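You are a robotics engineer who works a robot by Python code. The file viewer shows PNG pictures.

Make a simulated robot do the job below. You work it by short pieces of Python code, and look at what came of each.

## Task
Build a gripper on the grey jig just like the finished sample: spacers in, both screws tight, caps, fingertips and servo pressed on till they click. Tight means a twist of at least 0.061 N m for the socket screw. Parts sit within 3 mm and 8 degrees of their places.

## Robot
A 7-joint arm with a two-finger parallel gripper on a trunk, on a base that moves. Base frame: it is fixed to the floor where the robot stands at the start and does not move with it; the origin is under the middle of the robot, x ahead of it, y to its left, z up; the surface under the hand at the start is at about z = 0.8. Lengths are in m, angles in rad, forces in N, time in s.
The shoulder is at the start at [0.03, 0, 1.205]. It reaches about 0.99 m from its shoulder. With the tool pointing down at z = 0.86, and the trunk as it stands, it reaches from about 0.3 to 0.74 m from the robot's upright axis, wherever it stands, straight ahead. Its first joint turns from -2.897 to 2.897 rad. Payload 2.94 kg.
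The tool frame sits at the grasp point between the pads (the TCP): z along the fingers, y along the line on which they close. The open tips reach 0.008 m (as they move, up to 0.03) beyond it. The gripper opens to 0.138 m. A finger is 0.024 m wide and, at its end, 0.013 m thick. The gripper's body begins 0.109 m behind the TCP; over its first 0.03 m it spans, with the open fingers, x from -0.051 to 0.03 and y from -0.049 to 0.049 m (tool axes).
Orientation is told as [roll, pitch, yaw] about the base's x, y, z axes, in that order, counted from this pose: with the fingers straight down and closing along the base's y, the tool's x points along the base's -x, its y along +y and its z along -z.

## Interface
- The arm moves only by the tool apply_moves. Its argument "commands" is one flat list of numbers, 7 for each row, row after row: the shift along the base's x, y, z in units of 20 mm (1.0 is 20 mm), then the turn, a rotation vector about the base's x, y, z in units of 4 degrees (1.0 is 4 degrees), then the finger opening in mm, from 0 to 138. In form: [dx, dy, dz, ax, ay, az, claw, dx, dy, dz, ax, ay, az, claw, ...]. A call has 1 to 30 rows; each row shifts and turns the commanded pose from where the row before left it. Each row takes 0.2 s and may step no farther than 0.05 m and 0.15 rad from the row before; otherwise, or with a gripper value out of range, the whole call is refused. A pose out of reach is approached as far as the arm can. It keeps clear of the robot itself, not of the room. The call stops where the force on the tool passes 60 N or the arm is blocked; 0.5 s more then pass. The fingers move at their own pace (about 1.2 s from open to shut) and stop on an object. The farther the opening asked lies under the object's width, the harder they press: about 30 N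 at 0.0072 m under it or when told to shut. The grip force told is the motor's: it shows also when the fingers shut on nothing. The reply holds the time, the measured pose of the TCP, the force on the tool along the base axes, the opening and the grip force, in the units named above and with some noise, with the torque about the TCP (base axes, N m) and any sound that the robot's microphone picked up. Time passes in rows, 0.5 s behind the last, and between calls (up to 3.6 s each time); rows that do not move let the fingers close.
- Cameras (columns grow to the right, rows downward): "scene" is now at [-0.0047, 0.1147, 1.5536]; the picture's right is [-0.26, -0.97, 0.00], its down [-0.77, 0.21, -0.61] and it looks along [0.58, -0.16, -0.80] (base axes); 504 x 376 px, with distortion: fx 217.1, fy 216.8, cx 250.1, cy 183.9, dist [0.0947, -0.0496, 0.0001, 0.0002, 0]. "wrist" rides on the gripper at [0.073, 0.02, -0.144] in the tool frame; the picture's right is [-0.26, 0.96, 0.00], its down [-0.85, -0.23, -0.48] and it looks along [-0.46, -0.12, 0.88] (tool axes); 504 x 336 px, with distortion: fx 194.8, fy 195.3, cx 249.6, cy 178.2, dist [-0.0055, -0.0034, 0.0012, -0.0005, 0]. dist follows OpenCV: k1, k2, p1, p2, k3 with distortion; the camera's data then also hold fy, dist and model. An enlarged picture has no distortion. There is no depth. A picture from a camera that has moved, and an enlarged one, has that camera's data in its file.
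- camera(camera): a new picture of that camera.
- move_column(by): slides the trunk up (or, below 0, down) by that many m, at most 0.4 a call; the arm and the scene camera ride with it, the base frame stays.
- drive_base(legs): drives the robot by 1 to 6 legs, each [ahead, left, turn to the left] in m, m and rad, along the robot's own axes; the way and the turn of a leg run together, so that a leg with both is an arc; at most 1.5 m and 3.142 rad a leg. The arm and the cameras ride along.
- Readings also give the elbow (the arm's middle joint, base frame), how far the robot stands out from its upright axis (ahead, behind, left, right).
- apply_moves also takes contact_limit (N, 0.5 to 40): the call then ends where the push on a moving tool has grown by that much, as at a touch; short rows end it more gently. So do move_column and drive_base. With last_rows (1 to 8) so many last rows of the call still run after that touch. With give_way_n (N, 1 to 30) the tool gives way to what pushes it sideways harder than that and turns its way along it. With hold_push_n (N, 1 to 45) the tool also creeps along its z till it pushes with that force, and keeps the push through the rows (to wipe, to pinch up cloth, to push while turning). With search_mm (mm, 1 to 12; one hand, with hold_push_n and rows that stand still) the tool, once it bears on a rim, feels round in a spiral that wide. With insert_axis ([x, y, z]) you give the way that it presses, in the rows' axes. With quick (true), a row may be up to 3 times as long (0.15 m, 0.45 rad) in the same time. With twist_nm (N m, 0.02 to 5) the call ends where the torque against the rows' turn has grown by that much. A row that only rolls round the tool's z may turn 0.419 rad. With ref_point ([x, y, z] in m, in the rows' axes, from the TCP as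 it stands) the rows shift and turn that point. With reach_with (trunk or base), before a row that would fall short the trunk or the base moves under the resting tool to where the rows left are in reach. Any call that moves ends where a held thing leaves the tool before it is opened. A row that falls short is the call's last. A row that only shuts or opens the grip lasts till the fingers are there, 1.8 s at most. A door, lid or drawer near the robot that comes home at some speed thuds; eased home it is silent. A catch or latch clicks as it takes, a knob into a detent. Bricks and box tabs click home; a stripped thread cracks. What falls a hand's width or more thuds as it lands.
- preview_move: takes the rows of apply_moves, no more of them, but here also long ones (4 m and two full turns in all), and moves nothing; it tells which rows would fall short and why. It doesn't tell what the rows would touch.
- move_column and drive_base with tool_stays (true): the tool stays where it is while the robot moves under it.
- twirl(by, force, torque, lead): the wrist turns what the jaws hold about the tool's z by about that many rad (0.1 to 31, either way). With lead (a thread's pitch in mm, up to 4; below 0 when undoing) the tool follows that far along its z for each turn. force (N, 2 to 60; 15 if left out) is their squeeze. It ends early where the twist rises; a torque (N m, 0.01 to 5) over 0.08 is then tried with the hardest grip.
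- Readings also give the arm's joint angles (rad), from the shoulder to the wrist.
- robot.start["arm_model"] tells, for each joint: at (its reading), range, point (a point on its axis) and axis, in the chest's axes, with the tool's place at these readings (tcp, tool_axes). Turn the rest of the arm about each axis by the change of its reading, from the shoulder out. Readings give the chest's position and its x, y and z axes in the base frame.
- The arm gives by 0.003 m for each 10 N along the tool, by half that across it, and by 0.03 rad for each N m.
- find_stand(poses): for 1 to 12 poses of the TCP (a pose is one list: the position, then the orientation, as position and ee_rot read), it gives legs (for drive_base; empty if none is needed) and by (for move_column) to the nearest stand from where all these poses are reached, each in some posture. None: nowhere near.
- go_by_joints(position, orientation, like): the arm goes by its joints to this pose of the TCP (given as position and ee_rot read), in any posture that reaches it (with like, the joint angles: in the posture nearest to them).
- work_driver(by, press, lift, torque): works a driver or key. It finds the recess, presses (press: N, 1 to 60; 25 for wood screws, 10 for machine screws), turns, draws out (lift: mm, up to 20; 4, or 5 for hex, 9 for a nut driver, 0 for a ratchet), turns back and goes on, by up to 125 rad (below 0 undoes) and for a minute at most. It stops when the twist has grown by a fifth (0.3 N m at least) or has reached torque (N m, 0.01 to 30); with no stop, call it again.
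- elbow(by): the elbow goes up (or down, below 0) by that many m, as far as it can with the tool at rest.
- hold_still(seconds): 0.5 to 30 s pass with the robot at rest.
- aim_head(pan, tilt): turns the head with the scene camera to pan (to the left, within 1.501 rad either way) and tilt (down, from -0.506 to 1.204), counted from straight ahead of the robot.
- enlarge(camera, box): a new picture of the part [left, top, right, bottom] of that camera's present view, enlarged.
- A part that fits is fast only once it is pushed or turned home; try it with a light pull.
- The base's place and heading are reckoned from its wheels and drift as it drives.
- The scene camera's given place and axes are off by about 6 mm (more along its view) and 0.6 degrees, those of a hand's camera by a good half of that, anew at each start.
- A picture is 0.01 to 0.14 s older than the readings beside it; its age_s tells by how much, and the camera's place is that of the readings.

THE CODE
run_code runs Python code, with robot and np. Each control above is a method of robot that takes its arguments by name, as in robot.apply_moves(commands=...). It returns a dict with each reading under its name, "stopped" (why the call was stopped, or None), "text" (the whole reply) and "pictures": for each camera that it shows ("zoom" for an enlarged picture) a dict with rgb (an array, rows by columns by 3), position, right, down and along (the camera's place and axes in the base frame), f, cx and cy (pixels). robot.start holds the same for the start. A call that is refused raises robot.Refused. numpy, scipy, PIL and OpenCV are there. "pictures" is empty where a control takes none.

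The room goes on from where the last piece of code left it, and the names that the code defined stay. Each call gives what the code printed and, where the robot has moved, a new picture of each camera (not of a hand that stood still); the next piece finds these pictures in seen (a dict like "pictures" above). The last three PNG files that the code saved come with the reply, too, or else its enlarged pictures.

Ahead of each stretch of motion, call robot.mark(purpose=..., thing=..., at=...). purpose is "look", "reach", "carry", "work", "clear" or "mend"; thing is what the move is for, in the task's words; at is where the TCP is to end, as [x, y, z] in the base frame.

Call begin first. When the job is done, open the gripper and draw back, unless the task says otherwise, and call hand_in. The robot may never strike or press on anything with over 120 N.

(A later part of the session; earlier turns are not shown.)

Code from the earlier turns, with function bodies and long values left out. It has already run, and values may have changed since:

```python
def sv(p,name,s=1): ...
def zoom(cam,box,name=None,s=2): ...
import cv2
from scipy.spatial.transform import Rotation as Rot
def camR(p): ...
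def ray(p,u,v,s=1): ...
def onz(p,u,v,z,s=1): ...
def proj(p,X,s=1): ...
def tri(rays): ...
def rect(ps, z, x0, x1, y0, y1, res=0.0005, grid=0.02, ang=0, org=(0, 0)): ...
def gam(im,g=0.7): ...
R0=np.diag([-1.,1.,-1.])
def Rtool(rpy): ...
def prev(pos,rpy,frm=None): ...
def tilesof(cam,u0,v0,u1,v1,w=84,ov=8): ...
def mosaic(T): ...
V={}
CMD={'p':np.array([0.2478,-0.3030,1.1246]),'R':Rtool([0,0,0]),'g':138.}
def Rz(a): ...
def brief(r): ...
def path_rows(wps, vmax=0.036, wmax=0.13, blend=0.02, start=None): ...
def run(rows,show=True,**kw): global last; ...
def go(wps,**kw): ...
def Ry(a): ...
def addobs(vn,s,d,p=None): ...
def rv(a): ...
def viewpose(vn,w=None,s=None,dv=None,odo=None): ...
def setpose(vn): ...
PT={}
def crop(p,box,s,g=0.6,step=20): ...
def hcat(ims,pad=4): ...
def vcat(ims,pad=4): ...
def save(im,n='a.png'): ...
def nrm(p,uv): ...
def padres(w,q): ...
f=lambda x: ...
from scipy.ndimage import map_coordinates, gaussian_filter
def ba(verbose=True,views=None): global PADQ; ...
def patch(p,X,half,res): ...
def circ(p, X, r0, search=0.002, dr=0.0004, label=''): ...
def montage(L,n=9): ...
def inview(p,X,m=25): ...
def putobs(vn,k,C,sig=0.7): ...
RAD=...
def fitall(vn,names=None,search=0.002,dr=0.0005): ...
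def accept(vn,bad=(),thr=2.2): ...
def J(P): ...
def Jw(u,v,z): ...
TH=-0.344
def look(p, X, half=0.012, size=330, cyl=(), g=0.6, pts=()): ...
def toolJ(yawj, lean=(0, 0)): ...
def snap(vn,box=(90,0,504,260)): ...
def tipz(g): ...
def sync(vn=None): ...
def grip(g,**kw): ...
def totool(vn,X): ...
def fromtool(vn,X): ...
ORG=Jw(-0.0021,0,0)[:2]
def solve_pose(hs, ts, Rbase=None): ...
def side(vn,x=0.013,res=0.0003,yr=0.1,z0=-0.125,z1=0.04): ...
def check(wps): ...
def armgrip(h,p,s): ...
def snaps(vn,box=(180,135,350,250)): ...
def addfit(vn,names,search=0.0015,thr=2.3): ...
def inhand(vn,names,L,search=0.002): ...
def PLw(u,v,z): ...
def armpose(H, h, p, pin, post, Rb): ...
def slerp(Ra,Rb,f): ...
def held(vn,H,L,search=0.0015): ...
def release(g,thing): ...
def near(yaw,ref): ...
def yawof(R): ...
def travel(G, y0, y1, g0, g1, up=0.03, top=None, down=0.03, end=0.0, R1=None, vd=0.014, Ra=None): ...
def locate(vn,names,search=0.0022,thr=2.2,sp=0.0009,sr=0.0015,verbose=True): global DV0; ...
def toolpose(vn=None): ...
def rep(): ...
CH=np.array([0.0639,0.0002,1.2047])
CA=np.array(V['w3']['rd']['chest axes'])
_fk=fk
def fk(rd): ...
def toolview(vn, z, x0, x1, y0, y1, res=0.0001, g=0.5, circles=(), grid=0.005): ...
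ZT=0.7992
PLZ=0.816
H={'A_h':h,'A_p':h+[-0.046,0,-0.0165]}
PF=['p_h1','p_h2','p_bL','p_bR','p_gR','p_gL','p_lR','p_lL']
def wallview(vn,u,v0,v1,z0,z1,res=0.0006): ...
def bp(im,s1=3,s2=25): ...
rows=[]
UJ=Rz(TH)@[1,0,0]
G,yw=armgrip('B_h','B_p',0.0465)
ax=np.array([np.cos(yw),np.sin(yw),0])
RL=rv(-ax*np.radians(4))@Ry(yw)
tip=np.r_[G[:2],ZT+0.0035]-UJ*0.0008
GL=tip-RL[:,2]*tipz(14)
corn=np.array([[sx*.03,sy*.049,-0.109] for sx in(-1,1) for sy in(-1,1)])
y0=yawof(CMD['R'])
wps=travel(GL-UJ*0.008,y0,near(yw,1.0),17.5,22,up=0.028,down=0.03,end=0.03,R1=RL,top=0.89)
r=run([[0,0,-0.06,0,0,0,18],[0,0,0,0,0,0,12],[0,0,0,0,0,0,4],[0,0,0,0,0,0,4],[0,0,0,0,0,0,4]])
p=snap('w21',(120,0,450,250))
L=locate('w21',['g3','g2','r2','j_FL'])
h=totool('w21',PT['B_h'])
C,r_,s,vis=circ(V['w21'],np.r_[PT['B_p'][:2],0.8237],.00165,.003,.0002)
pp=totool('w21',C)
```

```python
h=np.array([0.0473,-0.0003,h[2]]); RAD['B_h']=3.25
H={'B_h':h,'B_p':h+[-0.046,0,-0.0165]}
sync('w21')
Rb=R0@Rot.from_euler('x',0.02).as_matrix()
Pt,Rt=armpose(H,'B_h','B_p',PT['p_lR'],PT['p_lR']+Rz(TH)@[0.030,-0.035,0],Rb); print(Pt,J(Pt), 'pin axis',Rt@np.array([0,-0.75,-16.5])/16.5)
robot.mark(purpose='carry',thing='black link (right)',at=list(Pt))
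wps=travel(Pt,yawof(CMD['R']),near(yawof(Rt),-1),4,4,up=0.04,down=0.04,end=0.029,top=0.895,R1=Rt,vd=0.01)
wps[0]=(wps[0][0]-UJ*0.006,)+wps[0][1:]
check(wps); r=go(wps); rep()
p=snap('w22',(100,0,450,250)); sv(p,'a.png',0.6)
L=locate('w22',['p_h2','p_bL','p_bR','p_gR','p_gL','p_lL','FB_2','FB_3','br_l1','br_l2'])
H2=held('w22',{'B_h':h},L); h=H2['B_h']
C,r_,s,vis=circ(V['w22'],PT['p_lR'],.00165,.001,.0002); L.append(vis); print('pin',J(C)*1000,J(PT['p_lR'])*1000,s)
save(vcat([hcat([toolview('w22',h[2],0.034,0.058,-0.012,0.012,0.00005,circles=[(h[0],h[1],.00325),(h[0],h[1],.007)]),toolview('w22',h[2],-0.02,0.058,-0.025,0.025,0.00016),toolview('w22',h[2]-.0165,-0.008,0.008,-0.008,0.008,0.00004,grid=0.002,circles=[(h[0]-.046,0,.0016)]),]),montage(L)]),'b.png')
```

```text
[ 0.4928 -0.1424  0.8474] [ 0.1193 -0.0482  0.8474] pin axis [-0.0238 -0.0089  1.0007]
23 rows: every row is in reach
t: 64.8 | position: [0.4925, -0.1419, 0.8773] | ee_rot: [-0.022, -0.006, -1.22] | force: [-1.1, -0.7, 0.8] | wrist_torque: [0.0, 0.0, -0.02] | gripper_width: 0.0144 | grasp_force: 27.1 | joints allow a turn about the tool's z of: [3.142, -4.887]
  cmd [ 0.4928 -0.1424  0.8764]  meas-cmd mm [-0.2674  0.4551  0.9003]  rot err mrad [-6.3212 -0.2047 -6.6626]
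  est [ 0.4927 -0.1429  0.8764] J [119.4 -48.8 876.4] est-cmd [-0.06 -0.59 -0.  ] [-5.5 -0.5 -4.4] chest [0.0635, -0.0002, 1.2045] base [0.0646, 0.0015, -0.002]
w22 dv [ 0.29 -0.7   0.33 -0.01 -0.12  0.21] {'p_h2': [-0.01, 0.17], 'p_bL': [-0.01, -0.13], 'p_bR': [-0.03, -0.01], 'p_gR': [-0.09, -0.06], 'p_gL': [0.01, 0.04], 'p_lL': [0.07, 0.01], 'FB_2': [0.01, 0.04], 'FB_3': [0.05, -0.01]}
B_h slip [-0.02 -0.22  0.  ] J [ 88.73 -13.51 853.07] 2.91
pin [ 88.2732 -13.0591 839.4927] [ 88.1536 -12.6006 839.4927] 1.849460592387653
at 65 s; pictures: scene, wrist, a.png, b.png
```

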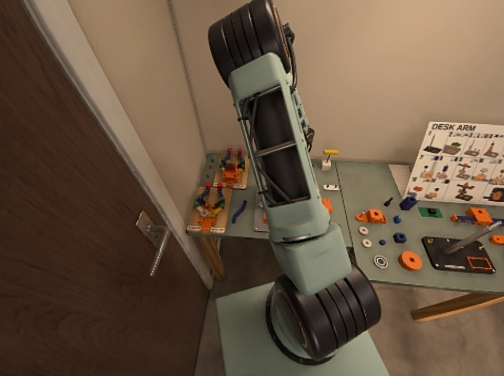

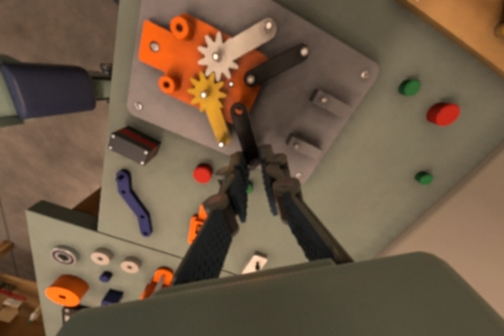

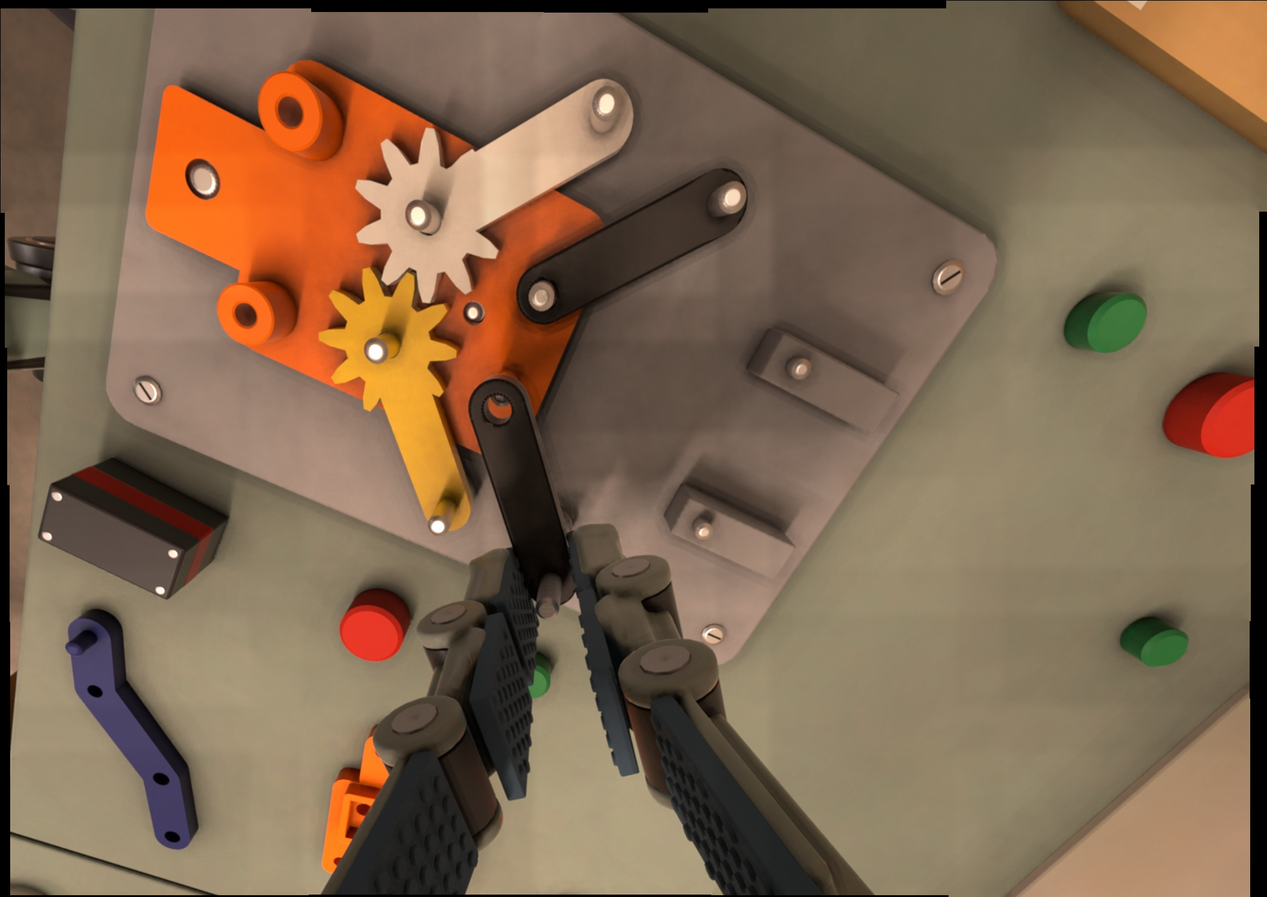

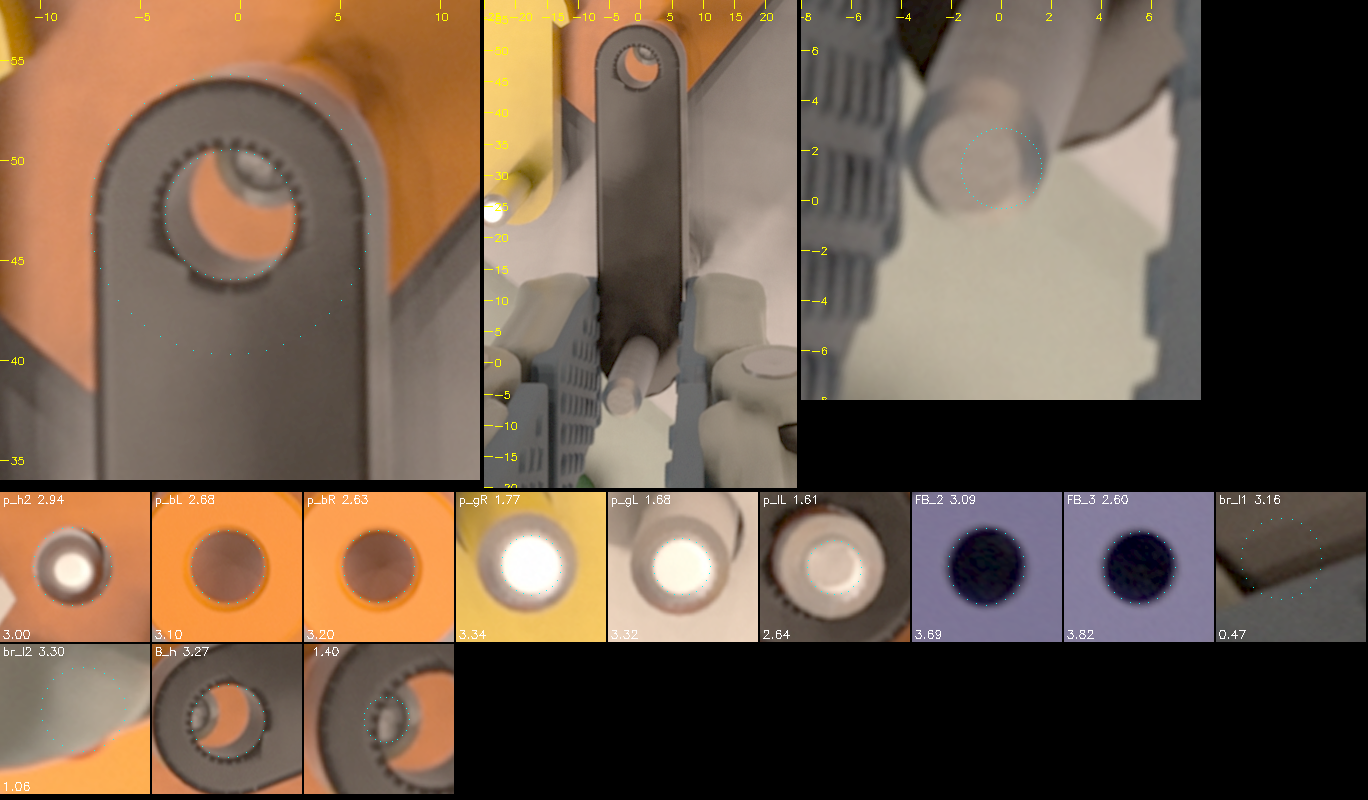

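```python
H={'B_h':h,'B_p':h+[-0.046,0.0001,0]}
sync('w22')
Rb=R0@Rot.from_euler('x',0.028).as_matrix()
Pt,Rt=armpose(H,'B_h','B_p',PT['p_lR'],PT['p_lR']+Rz(TH)@[0.030,-0.035,0],Rb)
r=go([(Pt+[0,0,0.0265],Rt,4,0.003),(Pt+[0,0,0.0],Rt,4,0.004)],contact_limit=7); rep()
p=snap('w23',(100,0,450,250)); sv(p,'a.png',0.6)
L=locate('w23',PF+['FB_2','FB_3'])
print('link top J',J(fromtool('w23',H['B_h']))*1000,J(fromtool('w23',H['B_p']))*1000)
save(gam(rect([V['w23']],PLZ+.008,0.04,0.135,-0.07,0.07,res=0.00014,grid=0,ang=TH,org=ORG)),'b.png')
```

```text
t: 67.0 | position: [0.4927, -0.1417, 0.8493] | ee_rot: [-0.028, 0.0, -1.209] | force: [-1.0, -0.3, 5.6] | wrist_torque: [0.05, 0.1, 0.01] | gripper_width: 0.0144 | grasp_force: 27.1 | joints allow a turn about the tool's z of: [3.142, -4.887]
  cmd [ 0.4934 -0.1421  0.8474]  meas-cmd mm [-0.6655  0.404   1.9086]  rot err mrad [-0.     -0.     -0.6569]
  est [ 0.4931 -0.1406  0.8493] J [119.  -46.5 849.3] est-cmd [-0.27  1.47  1.88] [ 4.2  0.3 -0.8] chest [0.063, -0.0002, 1.2043] base [0.0645, 0.0015, -0.002]
w23 dv [ 0.23 -1.58 -0.   -1.94  1.03 -1.11] {'p_h1': [0.08, 0.3], 'p_h2': [0.12, 0.01], 'p_bL': [-0.17, 0.11], 'p_bR': [0.11, 0.25], 'p_gR': [-0.02, -0.02], 'p_gL': [0.06, -0.18], 'p_lR': [0.06, -0.1], 'p_lL': [0.03, -0.2], 'FB_2': [-0.13, -0.03], 'FB_3': [-0.16, -0.05]}
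link top J [ 87.8641 -12.1464 826.0048] [117.7325 -47.1302 825.8819]
at 67 s; pictures: scene, wrist, a.png, b.png
```

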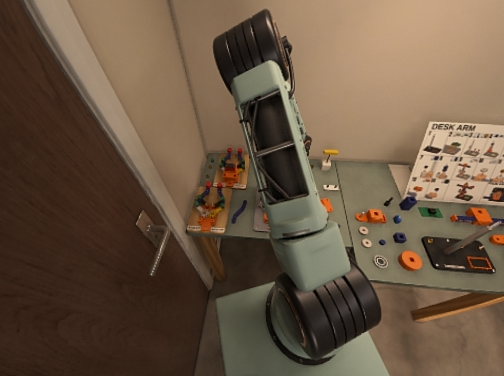

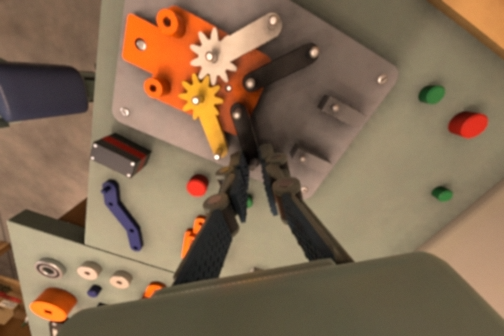

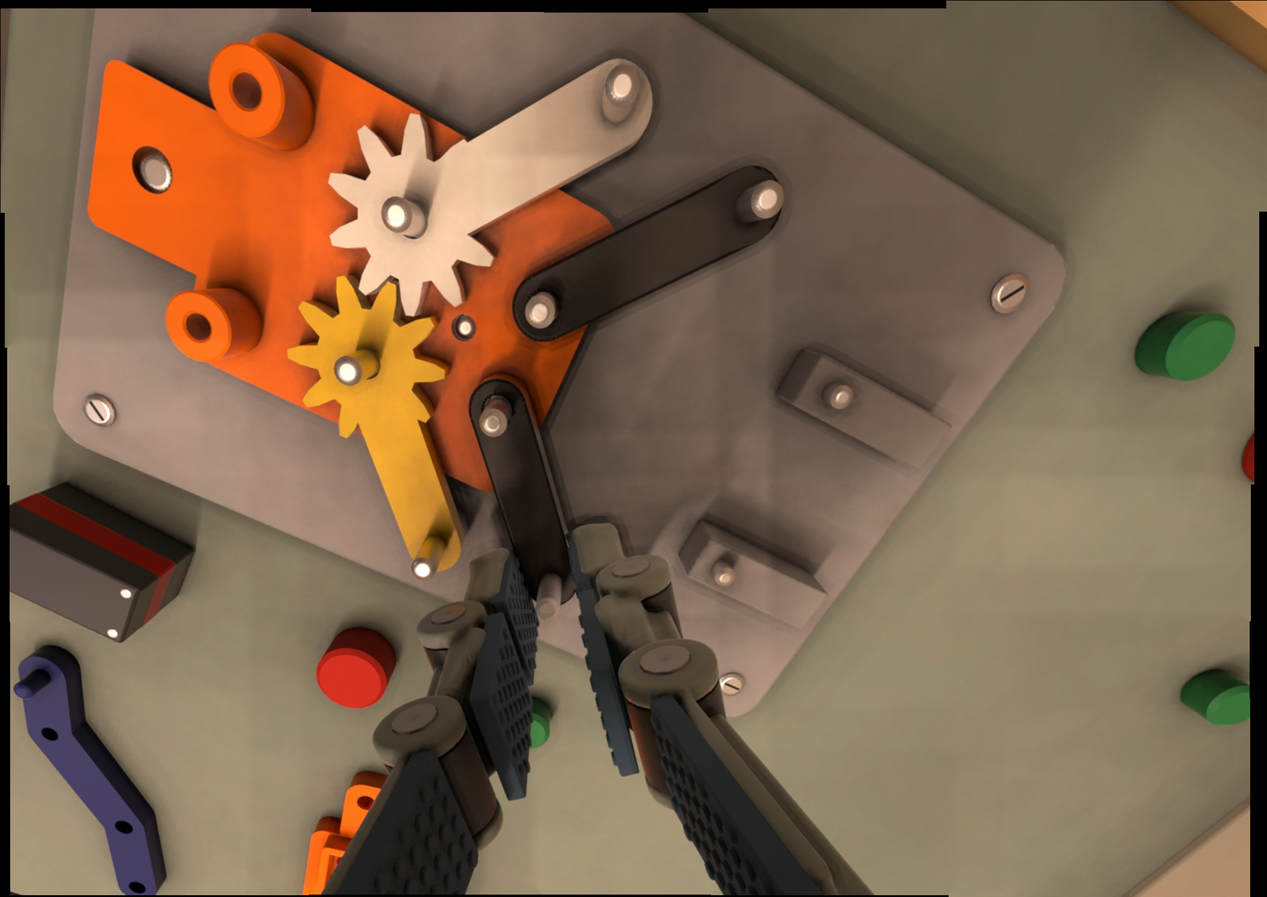

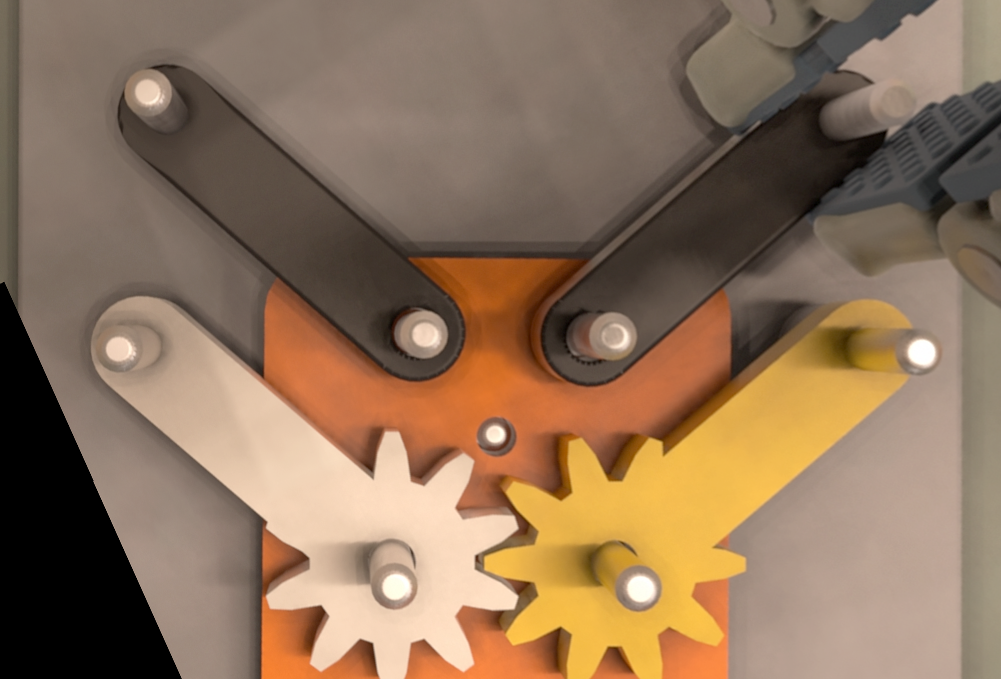

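```python
for k,(u_,v_) in dict(a_w=(.086,.0505),a_y=(.086,-.0508),a_L=(.118,.047),a_R=(.118,-.047)).items(): PT[k]=Jw(u_,v_,0.8403); RAD[k]=1.65
PT['j_kL'][2]=PT['j_kR'][2]=0.830; RAD['j_kL']=RAD['j_kR']=1.3
L=[]
for k,vs in dict(a_w=['w18','w19','w22','w23'],a_y=['w18','w19','w22','w23'],a_L=['w22','w23'],j_kL=['w18','w19','w22','w23','w9'],j_kR=['w18','w19','w22','w23','w9']).items():
    rs=[]
    for v in vs:
        C,r_,s,vis=circ(V[v],PT[k],RAD[k]/1000,.0015,.0002,k+v); L.append(vis); print(k,v,(J(C)*1000).round(2),'%.2f'%s)
        if s>2.2: rs.append((V[v]['position'],(C-V[v]['position'])/np.linalg.norm(C-V[v]['position'])))
    if len(rs)>1: X,e_=tri(rs); print('  ->',(J(X)*1000).round(2),e_)
save(montage(L,7),'c.png')
def fingergrip(F):
    e=PT[F+'_3']-PT[F+'_2']; e[2]=0; G=(PT[F+'_3']+PT[F+'_2'])/2; G[2]=ZT+0.0025+tipz(14); return G,np.arctan2(e[1],e[0])
G,yw=fingergrip('FA'); print(J(G),yw)
release(17.8,'black link (right)')
y0=yawof(CMD['R']); wps=travel(G,y0,near(yw,2.0),17.8,22,up=0.03,down=0.035,top=0.895)
check(wps)
robot.mark(purpose='reach',thing='left blue finger',at=list(G))
r=go(wps); rep(); print(r['joint angles'],r['elbow'])
p=snap('w24',(90,0,450,250)); sv(p,'a.png',0.6)
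L=locate('w24',['FA_1','FA_2','FA_3','j_NL','j_FL','s_h','f_h','p_h1','p_bL','p_gL','p_lL'])
for k in('FA_1','FA_2','FA_3'): print(totool('w24',PT[k])*1000)
save(montage(L),'b.png')
```

```text
a_w w18 [ 86.02  50.29 840.3 ] 2.56
a_w w19 [ 86.01  50.02 840.3 ] 2.39
a_w w22 [ 85.84  50.2  840.3 ] 3.34
a_w w23 [ 86.54  50.21 840.3 ] 3.11
  -> [ 86.17  50.41 839.31] [np.float64(0.13), np.float64(0.09), np.float64(0.35), np.float64(0.34)]
a_y w18 [ 85.91 -51.04 840.3 ] 3.42
a_y w19 [ 85.5  -51.44 840.3 ] 3.23
a_y w22 [ 85.53 -51.44 840.3 ] 3.46
a_y w23 [ 86.01 -51.37 840.3 ] 3.35
  -> [ 85.73 -51.25 840.48] [np.float64(0.3), np.float64(0.28), np.float64(0.22), np.float64(0.29)]
a_L w22 [118.53  46.81 840.3 ] 3.20
a_L w23 [119.04  46.54 840.3 ] 3.03
  -> [117.24  45.25 849.01] [np.float64(0.25), np.float64(0.25)]
j_kL w18 [156.68  24.04 830.  ] 2.53
j_kL w19 [156.64  23.59 830.  ] 2.30
j_kL w22 [156.18  23.69 830.  ] 2.78
j_kL w23 [156.93  23.72 830.  ] 2.51
j_kL w9 [157.4  23.4 830. ] 2.92
  -> [155.52  23.56 832.54] [np.float64(0.25), np.float64(0.41), np.float64(0.23), np.float64(0.36), np.float64(0.37)]
j_kR w18 [156.67 -24.26 830.  ] 2.99
j_kR w19 [156.48 -24.8  830.  ] 2.81
j_kR w22 [156.15 -24.73 830.  ] 2.87
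j_kR w23 [156.84 -24.88 830.  ] 2.54
j_kR w9 [157.23 -25.01 830.  ] 2.95
  -> [155.47 -24.2  832.45] [np.float64(0.29), np.float64(0.43), np.float64(0.18), np.float64(0.34), np.float64(0.32)]
[0.0553 0.1343 0.8308] 2.1586860742048093
19 rows: every row is in reach
t: 75.3 | position: [0.4938, 0.0506, 0.8299] | ee_rot: [0.005, -0.001, 2.154] | force: [0.7, 0.8, 0.4] | wrist_torque: [0.02, -0.04, 0.03] | gripper_width: 0.0214 | grasp_force: 0.1 | joints allow a turn about the tool's z of: [6.109, -2.094]
  cmd [0.4941 0.051  0.8308]  meas-cmd mm [-0.2886 -0.4273 -0.9303]  rot err mrad [-1.9299  4.7197 -4.6836]
  est [0.4937 0.0499 0.8322] J [ 55.3 133.1 832.2] est-cmd [-0.4  -1.12  1.39] [-0.8  0.3 -4.5] chest [0.0655, 0.0008, 1.2038] base [0.0645, 0.0015, -0.002]
[-0.066, 0.792, 0.07, 2.091, -0.194, 0.265, -1.852] [0.3732, 0.0181, 1.4324]
w24 dv [-0.62 -0.19 -1.07  1.16  0.01  2.46] {'FA_1': [0.16, 0.0], 'FA_2': [0.1, 0.08], 'FA_3': [-0.01, 0.1], 'j_NL': [-0.18, -0.06], 'p_h1': [-0.02, -0.12], 'p_bL': [-0.01, -0.07], 'p_gL': [-0.18, 0.01]}
[ 51.844  -14.8121  24.263 ]
[22.6772 -1.1815 24.2829]
[-21.739   -1.0905  24.2941]
at 75 s; pictures: scene, wrist, c.png, a.png, b.png
```

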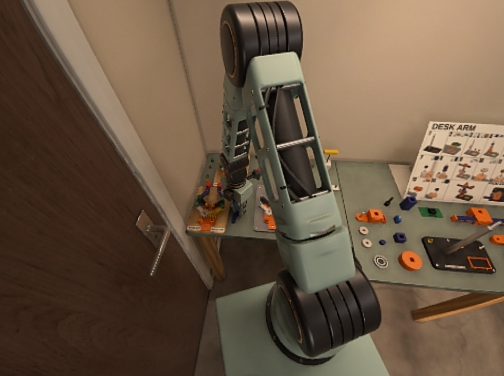

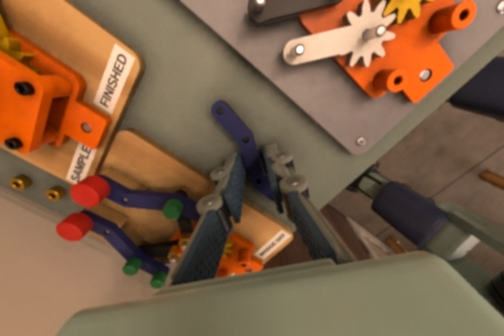

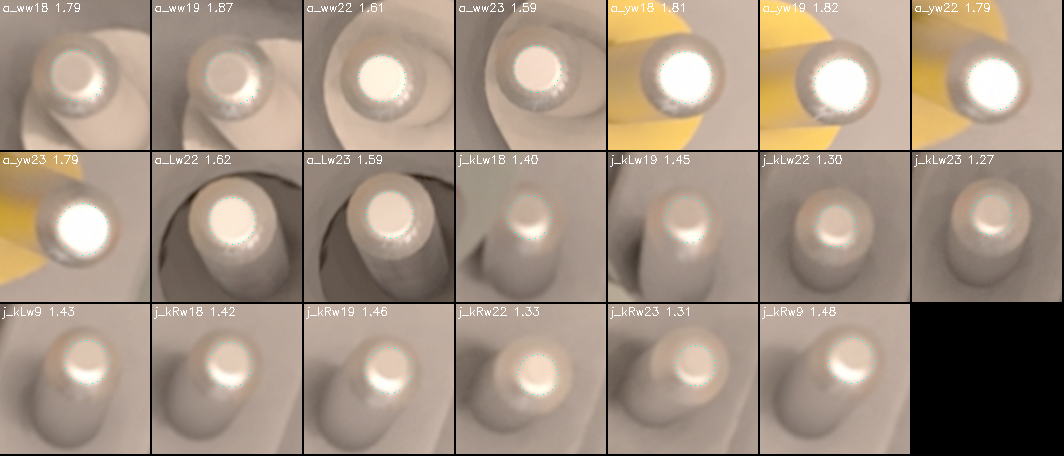

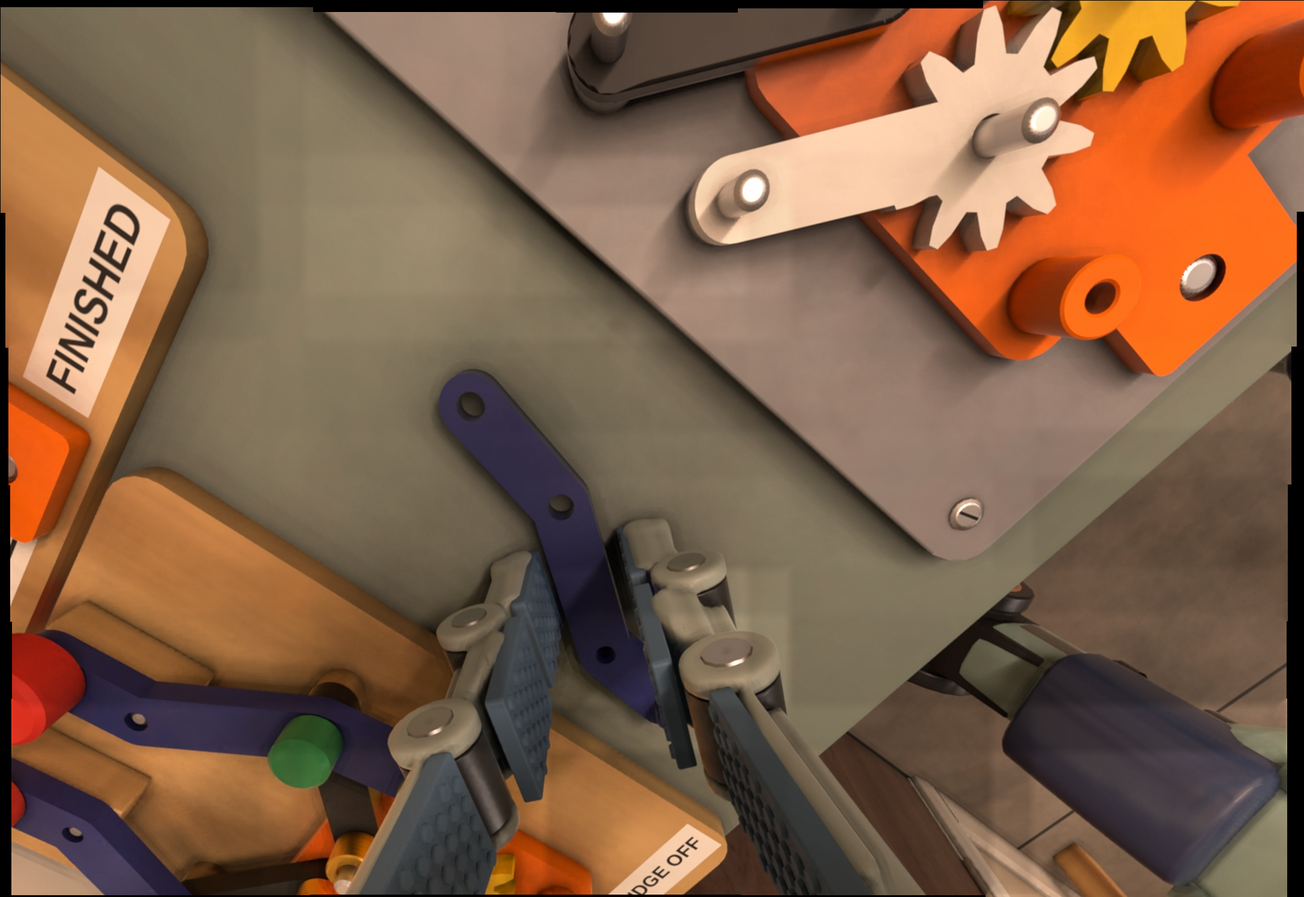

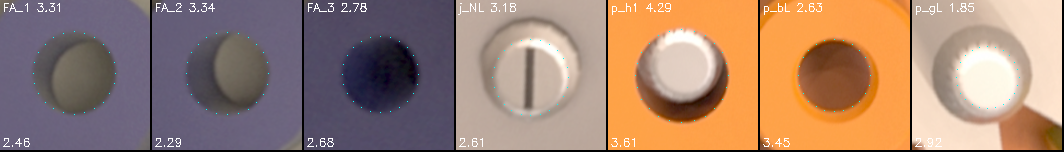

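```python
def fk(rd):
    rd=dict(rd); c=np.array(rd['chest position'])
    if np.abs(c-CH).max()<0.004: rd['chest position']=np.r_[CH[:2],c[2]]; rd['chest axes']=CA
    return _fk(rd)
r=run([[0,0,0,0,0,0,4]]); rep()
p=snap('w25',(120,0,450,250))
L=locate('w25',['j_NL','p_h1','p_bL','p_gL','a_w'])
H=inhand('w25',['FA_1','FA_2','FA_3'],L); print([np.linalg.norm(H[a]-H[b]) for a,b in(('FA_1','FA_2'),('FA_2','FA_3'),('FA_1','FA_3'))])
save(montage(L),'c.png')
PT['a_w']=Jw(.0861,.0503,.8397); PT['a_L']=Jw(.1186,.0467,.8397); PT['j_kL']=Jw(.156,.0237,.831); PT['j_kR']=Jw(.156,-.0243,.831); PT['a_y']=Jw(.0857,-.0513,.8397)
t25,R25=toolpose('w25'); sync('w25')
ZF=PLZ+0.016
Pt,Rt,_=solve_pose([H['FA_1'],H['FA_2'],H['FA_3']],[np.r_[PT[k][:2],ZF] for k in('a_w','a_L','j_kL')],R25); print(Pt,J(Pt))
robot.mark(purpose='carry',thing='left blue finger',at=list(Pt))
wps=travel(Pt,near(yawof(CMD['R']),2),near(yawof(Rt),-1),4,4,up=0.045,down=0.035,end=0.0205,top=0.905,R1=Rt,vd=0.01)
check(wps); r=go(wps); rep()
p=snap('w26',(100,0,450,250)); sv(p,'a.png',0.6)
L=locate('w26',['p_h1','p_h2','p_bL','p_bR','p_gR','p_gL','p_lL','p_lR','j_NL','j_kR'])
H2=held('w26',H,L); save(montage(L),'b.png')
for k in('a_w','a_L','j_kL'): print(k,J(PT[k])*1000)
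```

```text
t: 76.1 | position: [0.4937, 0.0506, 0.8299] | ee_rot: [0.005, -0.001, 2.154] | force: [0.1, 0.4, -0.4] | mean force: [0.1, 0.13, 0.39] | wrist_torque: [0.02, -0.01, 0.0] | gripper_width: 0.0153 | grasp_force: 27.2 | joints allow a turn about the tool's z of: [6.109, -2.094]
  cmd [0.4941 0.051  0.8308]  meas-cmd mm [-0.3886 -0.4273 -0.9303]  rot err mrad [-1.9299  4.7197 -4.6836]
  est [0.4933 0.0501 0.8313] J [ 54.9 133.1 831.3] est-cmd [-0.79 -0.97  0.46] [-2.2  0.2 -3.9] chest [0.0654, 0.0008, 1.2038] base [0.0646, 0.0015, -0.002]
w25 dv [-0.58  0.2  -0.16 -0.22  0.11  2.11] {'j_NL': [-0.04, -0.09], 'p_h1': [0.01, -0.12], 'p_bL': [0.1, -0.13], 'p_gL': [-0.08, 0.02], 'a_w': [-0.02, 0.38]}
FA_1 moved [-0.87 -0.73  0.  ] tool [ 51.97 -13.62  24.34] score 2.46
FA_2 moved [-0.84 -0.74  0.  ] tool [22.82 -0.01 24.32] score 2.29
FA_3 moved [-0.76 -0.72  0.  ] tool [-21.56  -0.01  24.23] score 2.55
[np.float64(0.03216733197828374), np.float64(0.04437972521888309), np.float64(0.07477638438550872)]
[ 0.5382 -0.0704  0.8563] [0.1378 0.0348 0.8563]
29 rows: every row is in reach
t: 82.4 | position: [0.5381, -0.0696, 0.8778] | ee_rot: [0.004, -0.002, -0.887] | force: [0.8, -0.7, 0.1] | wrist_torque: [-0.01, 0.0, 0.0] | gripper_width: 0.0153 | grasp_force: 27.8 | joints allow a turn about the tool's z of: [3.142, -4.712]
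  cmd [ 0.5382 -0.0704  0.8768]  meas-cmd mm [-0.0988  0.8078  1.0303]  rot err mrad [-1.501  -4.3138  4.7927]
  est [ 0.5377 -0.0708  0.8771] J [137.4  34.3 877.1] est-cmd [-0.52 -0.4   0.36] [-2.1 -5.8  3.1] chest [0.0654, 0.0008, 1.2041] base [0.0646, 0.0015, -0.002]
w26 dv [0.08 0.75 0.51 0.79 1.54 1.85] {'p_h1': [-0.03, 0.05], 'p_h2': [0.01, -0.04], 'p_bL': [-0.13, 0.03], 'p_bR': [-0.03, 0.1], 'p_gR': [0.05, 0.05], 'p_gL': [0.08, 0.08], 'p_lL': [0.12, -0.12], 'p_lR': [0.06, -0.04], 'j_NL': [-0.61, -0.69]}
FA_1 slip [0.1  0.07 0.  ] J [ 86.04  50.69 853.14] 2.58
FA_2 slip [0.01 0.02 0.  ] J [118.08  47.2  853.28] 2.17
FA_3 slip [ 0.1  -0.01 -0.  ] J [155.99  24.3  853.45] 2.46
a_w [ 86.1  50.3 839.7]
a_L [118.6  46.7 839.7]
j_kL [156.   23.7 831. ]
at 82 s; pictures: scene, wrist, c.png, a.png, b.png
```

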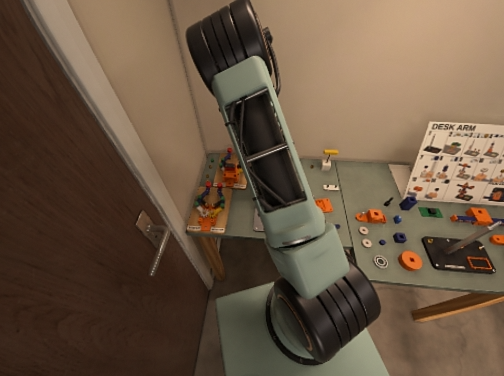

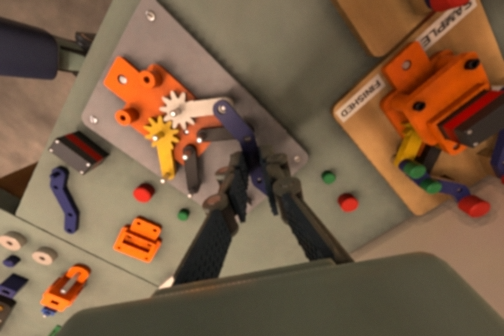

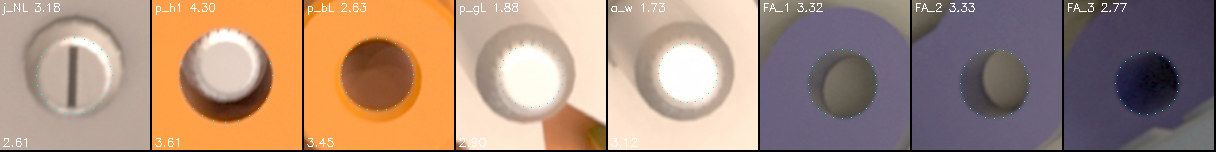

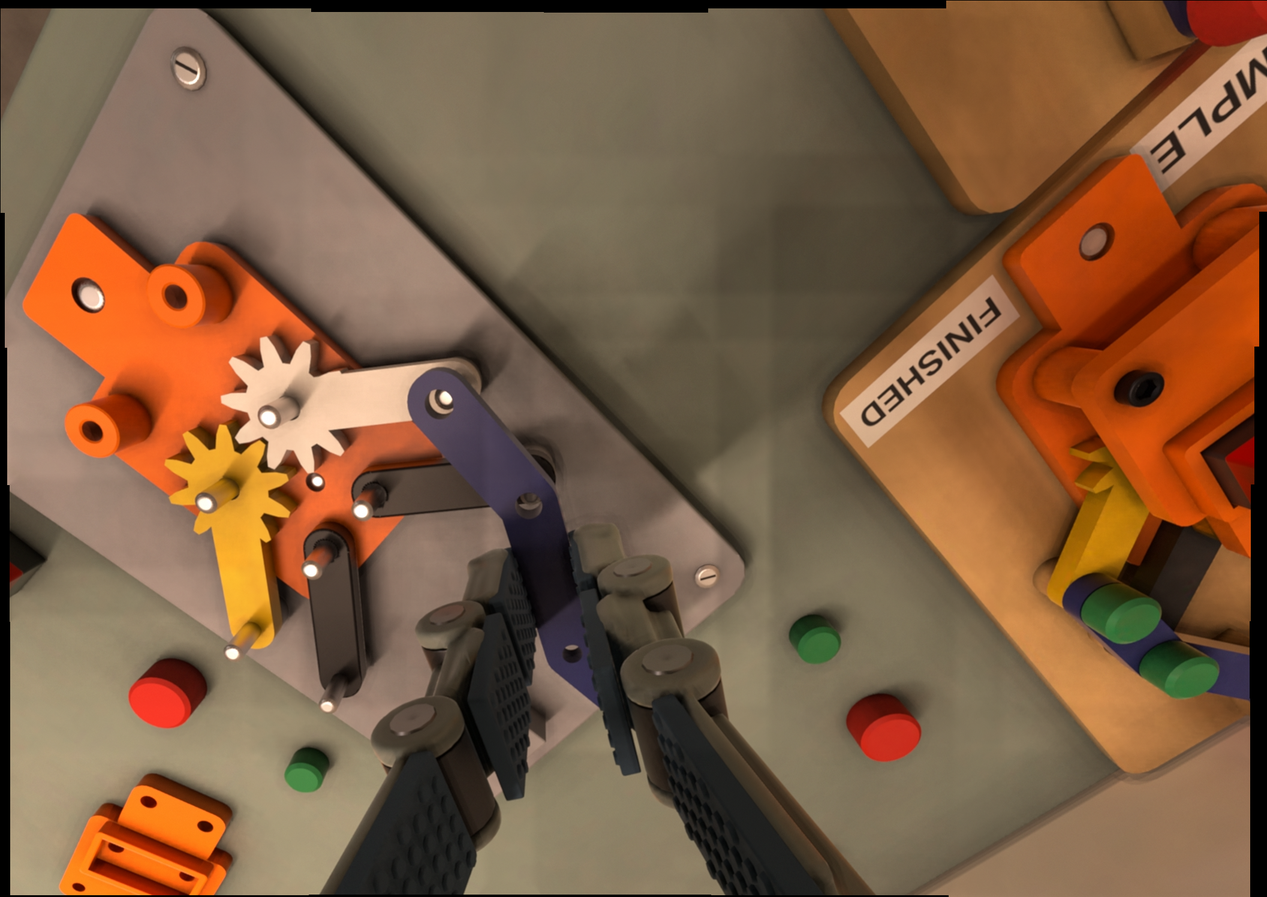

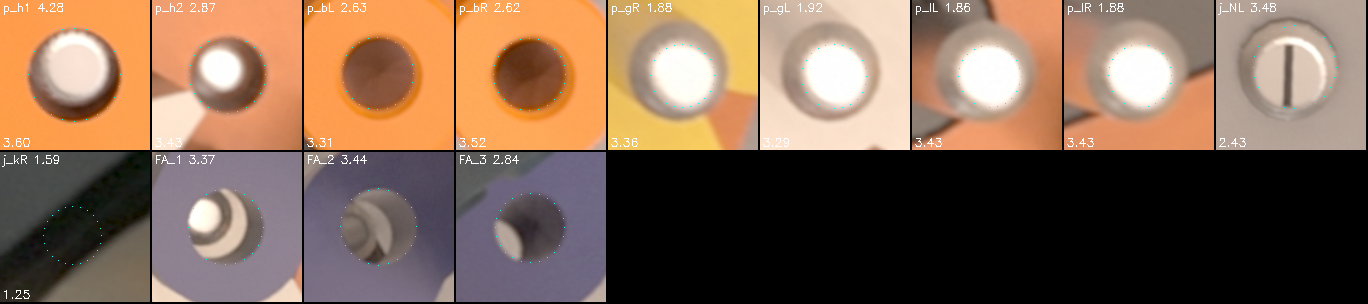

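```python
L=[]
for k in('a_w','a_L','a_y','a_R'):
    C,r_,s,vis=circ(V['w26'],np.r_[PT[k][:2],.8397],.0017,.0015,.0002,k); L.append(vis); print(k,(J(C)*1000).round(2),'%.2f'%s)
    if k=='a_R': PT[k]=C
L+= [look(V['w26'],PT[k],0.005,150,[(PT[k][0],PT[k][1],.8383,.8383,.003)]) for k in('a_w','a_L')]
sync('w26')
Pt,Rt,_=solve_pose([H2['FA_1'],H2['FA_2'],H2['FA_3']],[np.r_[PT[k][:2],ZF] for k in('a_w','a_L','j_kL')],R25)
r=go([(Pt+[0,0,0.018],Rt,4,0.003),(Pt+[0,0,0.0003],Rt,4,0.0035)],contact_limit=7); rep()
p=snap('w27',(100,0,450,250)); sv(p,'a.png',0.6)
L+=locate('w27',PF)
for k in H2: print(k,J(fromtool('w27',H2[k]))*1000)
save(montage(L),'b.png')
```

```text
a_w [ 86.41  50.1  839.7 ] 3.68
a_L [118.86  45.29 839.7 ] 1.63
a_y [ 86.26 -51.7  839.7 ] 3.27
a_R [118.45 -47.89 839.7 ] 3.15
t: 84.2 | position: [0.539, -0.0703, 0.8569] | ee_rot: [0.0, 0.002, -0.895] | force: [-0.9, 1.2, 5.0] | wrist_torque: [-0.08, -0.14, 0.0] | gripper_width: 0.0153 | grasp_force: 27.0 | joints allow a turn about the tool's z of: [3.142, -4.712]
  cmd [ 0.5382 -0.0705  0.8566]  meas-cmd mm [0.7652 0.1642 0.3305]  rot err mrad [-0.9093  1.3156 -4.32  ]
  est [ 0.538  -0.0707  0.8567] J [137.7  34.4 856.7] est-cmd [-0.2  -0.28  0.11] [ 1.6  1.5 -6.9] chest [0.0651, 0.0009, 1.2042] base [0.0646, 0.0015, -0.002]
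w27 dv [0.49 0.35 0.58 0.26 1.55 2.4 ] {'p_h1': [-0.07, 0.08], 'p_h2': [0.05, -0.09], 'p_bL': [-0.25, -0.04], 'p_bR': [-0.08, 0.14], 'p_gR': [0.04, 0.06], 'p_gL': [0.04, 0.03], 'p_lR': [0.11, -0.02], 'p_lL': [0.15, -0.13]}
FA_1 [ 86.7479  50.5483 833.1896]
FA_2 [118.7551  46.7907 833.0683]
FA_3 [156.4692  23.5708 832.9274]
at 84 s; pictures: scene, wrist, a.png, b.png
```

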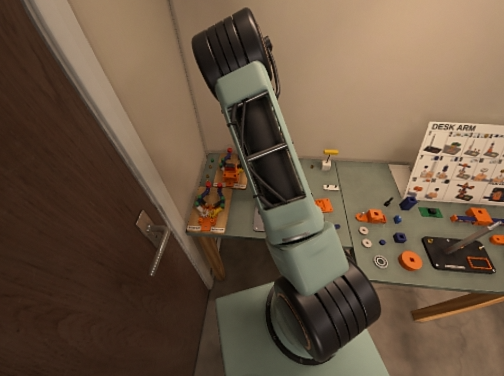

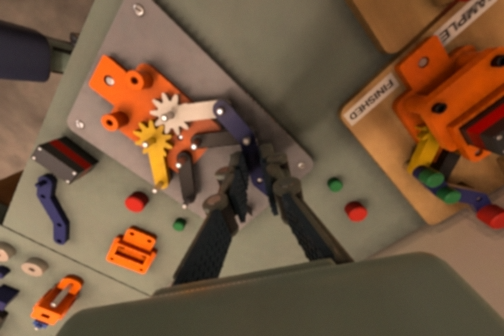

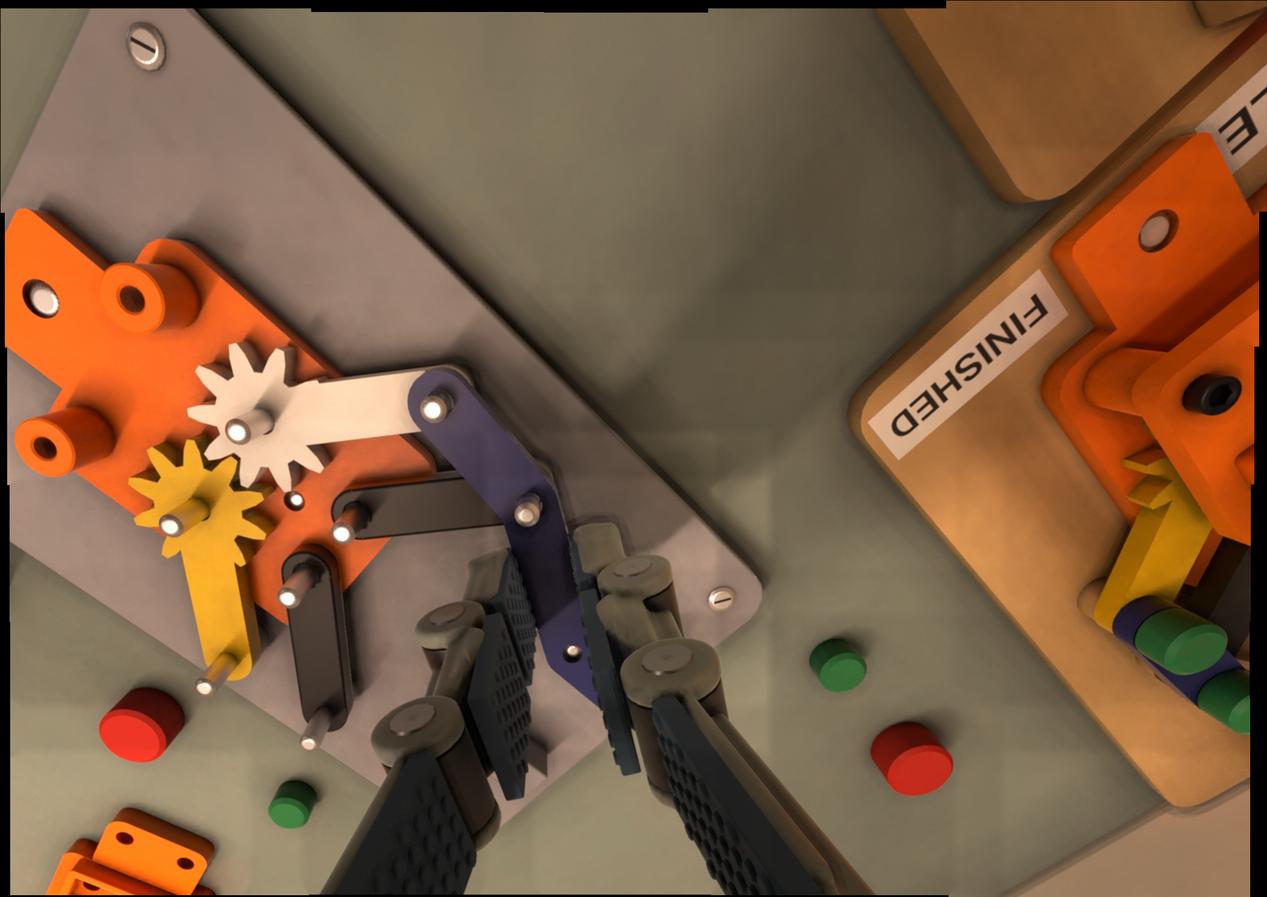

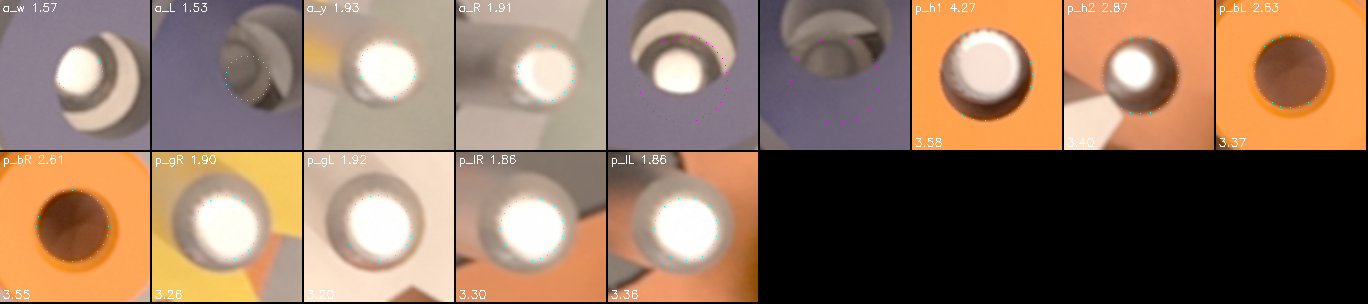

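```python
G,yw=fingergrip('FB'); print(J(G),yw)
release(19,'left blue finger')
y0=yawof(CMD['R']); wps=travel(G,y0,near(yw,2.0),19,23,up=0.024,down=0.04,top=0.90)
check(wps)
robot.mark(purpose='reach',thing='right blue finger',at=list(G))
r=go(wps); rep(); print(r['joint angles'],r['elbow'])
p=snap('w28',(90,0,450,250))
L=locate('w28',['FB_1','FB_2','FB_3','br_s1','br_s2','br_l1','br_l2','r1','j_NR'])
T_=[totool('w28',PT[k])*1000 for k in('FB_1','FB_2','FB_3')]; print(T_)
if abs(T_[1][1])<2 and abs(T_[2][1])<2 and 22<T_[1][2]<25.5:
    r=run([[0,0,0,0,0,0,4]]); rep()
    p=snap('w29',(90,0,450,250)); sv(p,'a.png',0.6)
    L+=locate('w29',['br_s1','br_s2','br_l1','br_l2','r1','j_NR'])
    H=inhand('w29',['FB_1','FB_2','FB_3'],L); print([np.linalg.norm(H[a]-H[b]) for a,b in(('FB_1','FB_2'),('FB_2','FB_3'),('FB_1','FB_3'))])
save(montage(L),'b.png')
```

```text
[ 0.0042 -0.1963  0.8308] 1.9676200098150562
28 rows: every row is in reach
t: 91.2 | position: [0.3349, -0.2441, 0.83] | ee_rot: [-0.004, 0.003, 1.97] | force: [-0.4, -0.2, -0.2] | wrist_torque: [0.0, 0.02, 0.0] | gripper_width: 0.0226 | grasp_force: 0.0 | joints allow a turn about the tool's z of: [6.283, -1.396]
  cmd [ 0.3345 -0.243   0.8308]  meas-cmd mm [ 0.3715 -1.139  -0.8303]  rot err mrad [-1.2151 -4.8501  2.386 ]
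  est [ 0.334  -0.2435  0.8298] J [   3.9 -197.   829.8] est-cmd [-0.54 -0.52 -0.99] [ 0.5 -5.3  1. ] chest [0.0655, 0.0007, 1.2041] base [0.0646, 0.0015, -0.002]
[0.862, 0.745, 0.07, 2.288, -0.386, 0.115, -2.396] [0.2704, -0.2015, 1.4445]
w28 dv [ 0.22 -0.28  0.52 -0.22 -0.6   0.26] {'FB_1': [0.07, -0.02], 'FB_3': [0.04, -0.02], 'br_s1': [-0.03, -0.0], 'br_s2': [-0.02, 0.03], 'br_l1': [-0.06, 0.01], 'br_l2': [-0.01, 0.03], 'r1': [0.07, -0.04]}
[array([50.5231, 12.8852, 23.5187]), array([21.3345, -0.7246, 23.536 ]), array([-23.0993,  -0.7797,  23.4755])]
t: 92.0 | position: [0.3349, -0.2441, 0.8301] | ee_rot: [-0.004, 0.003, 1.97] | force: [-0.4, -0.7, 0.1] | mean force: [0.1, 0.25, 0.24] | wrist_torque: [-0.01, 0.02, -0.01] | gripper_width: 0.0152 | grasp_force: 28.2 | joints allow a turn about the tool's z of: [6.283, -1.396]
  cmd [ 0.3345 -0.243   0.8308]  meas-cmd mm [ 0.3715 -1.139  -0.7303]  rot err mrad [-1.2151 -4.8501  2.386 ]
  est [ 0.334  -0.2438  0.8298] J [   4.  -197.3  829.8] est-cmd [-0.51 -0.82 -0.99] [ 0.5 -5.3 -0. ] chest [0.0655, 0.0008, 1.2041] base [0.0646, 0.0015, -0.002]
w29 dv [ 0.36 -0.2   0.44 -0.29 -0.5   0.51] {'br_s1': [-0.06, -0.04], 'br_s2': [-0.01, -0.04], 'br_l1': [-0.03, 0.03], 'br_l2': [0.06, 0.05], 'r1': [0.18, 0.04]}
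FB_1 moved [-0.48 -0.17  0.  ] tool [50.53 13.52 23.44] score 2.55
FB_2 moved [-0.46 -0.23  0.  ] tool [21.39 -0.07 23.46] score 2.07
FB_3 moved [-0.51 -0.22  0.  ] tool [-23.07  -0.05  23.4 ] score 3.02
[np.float64(0.03215063956109615), np.float64(0.044460874701544306), np.float64(0.07483963182535736)]
at 92 s; pictures: scene, wrist, a.png, b.png
```

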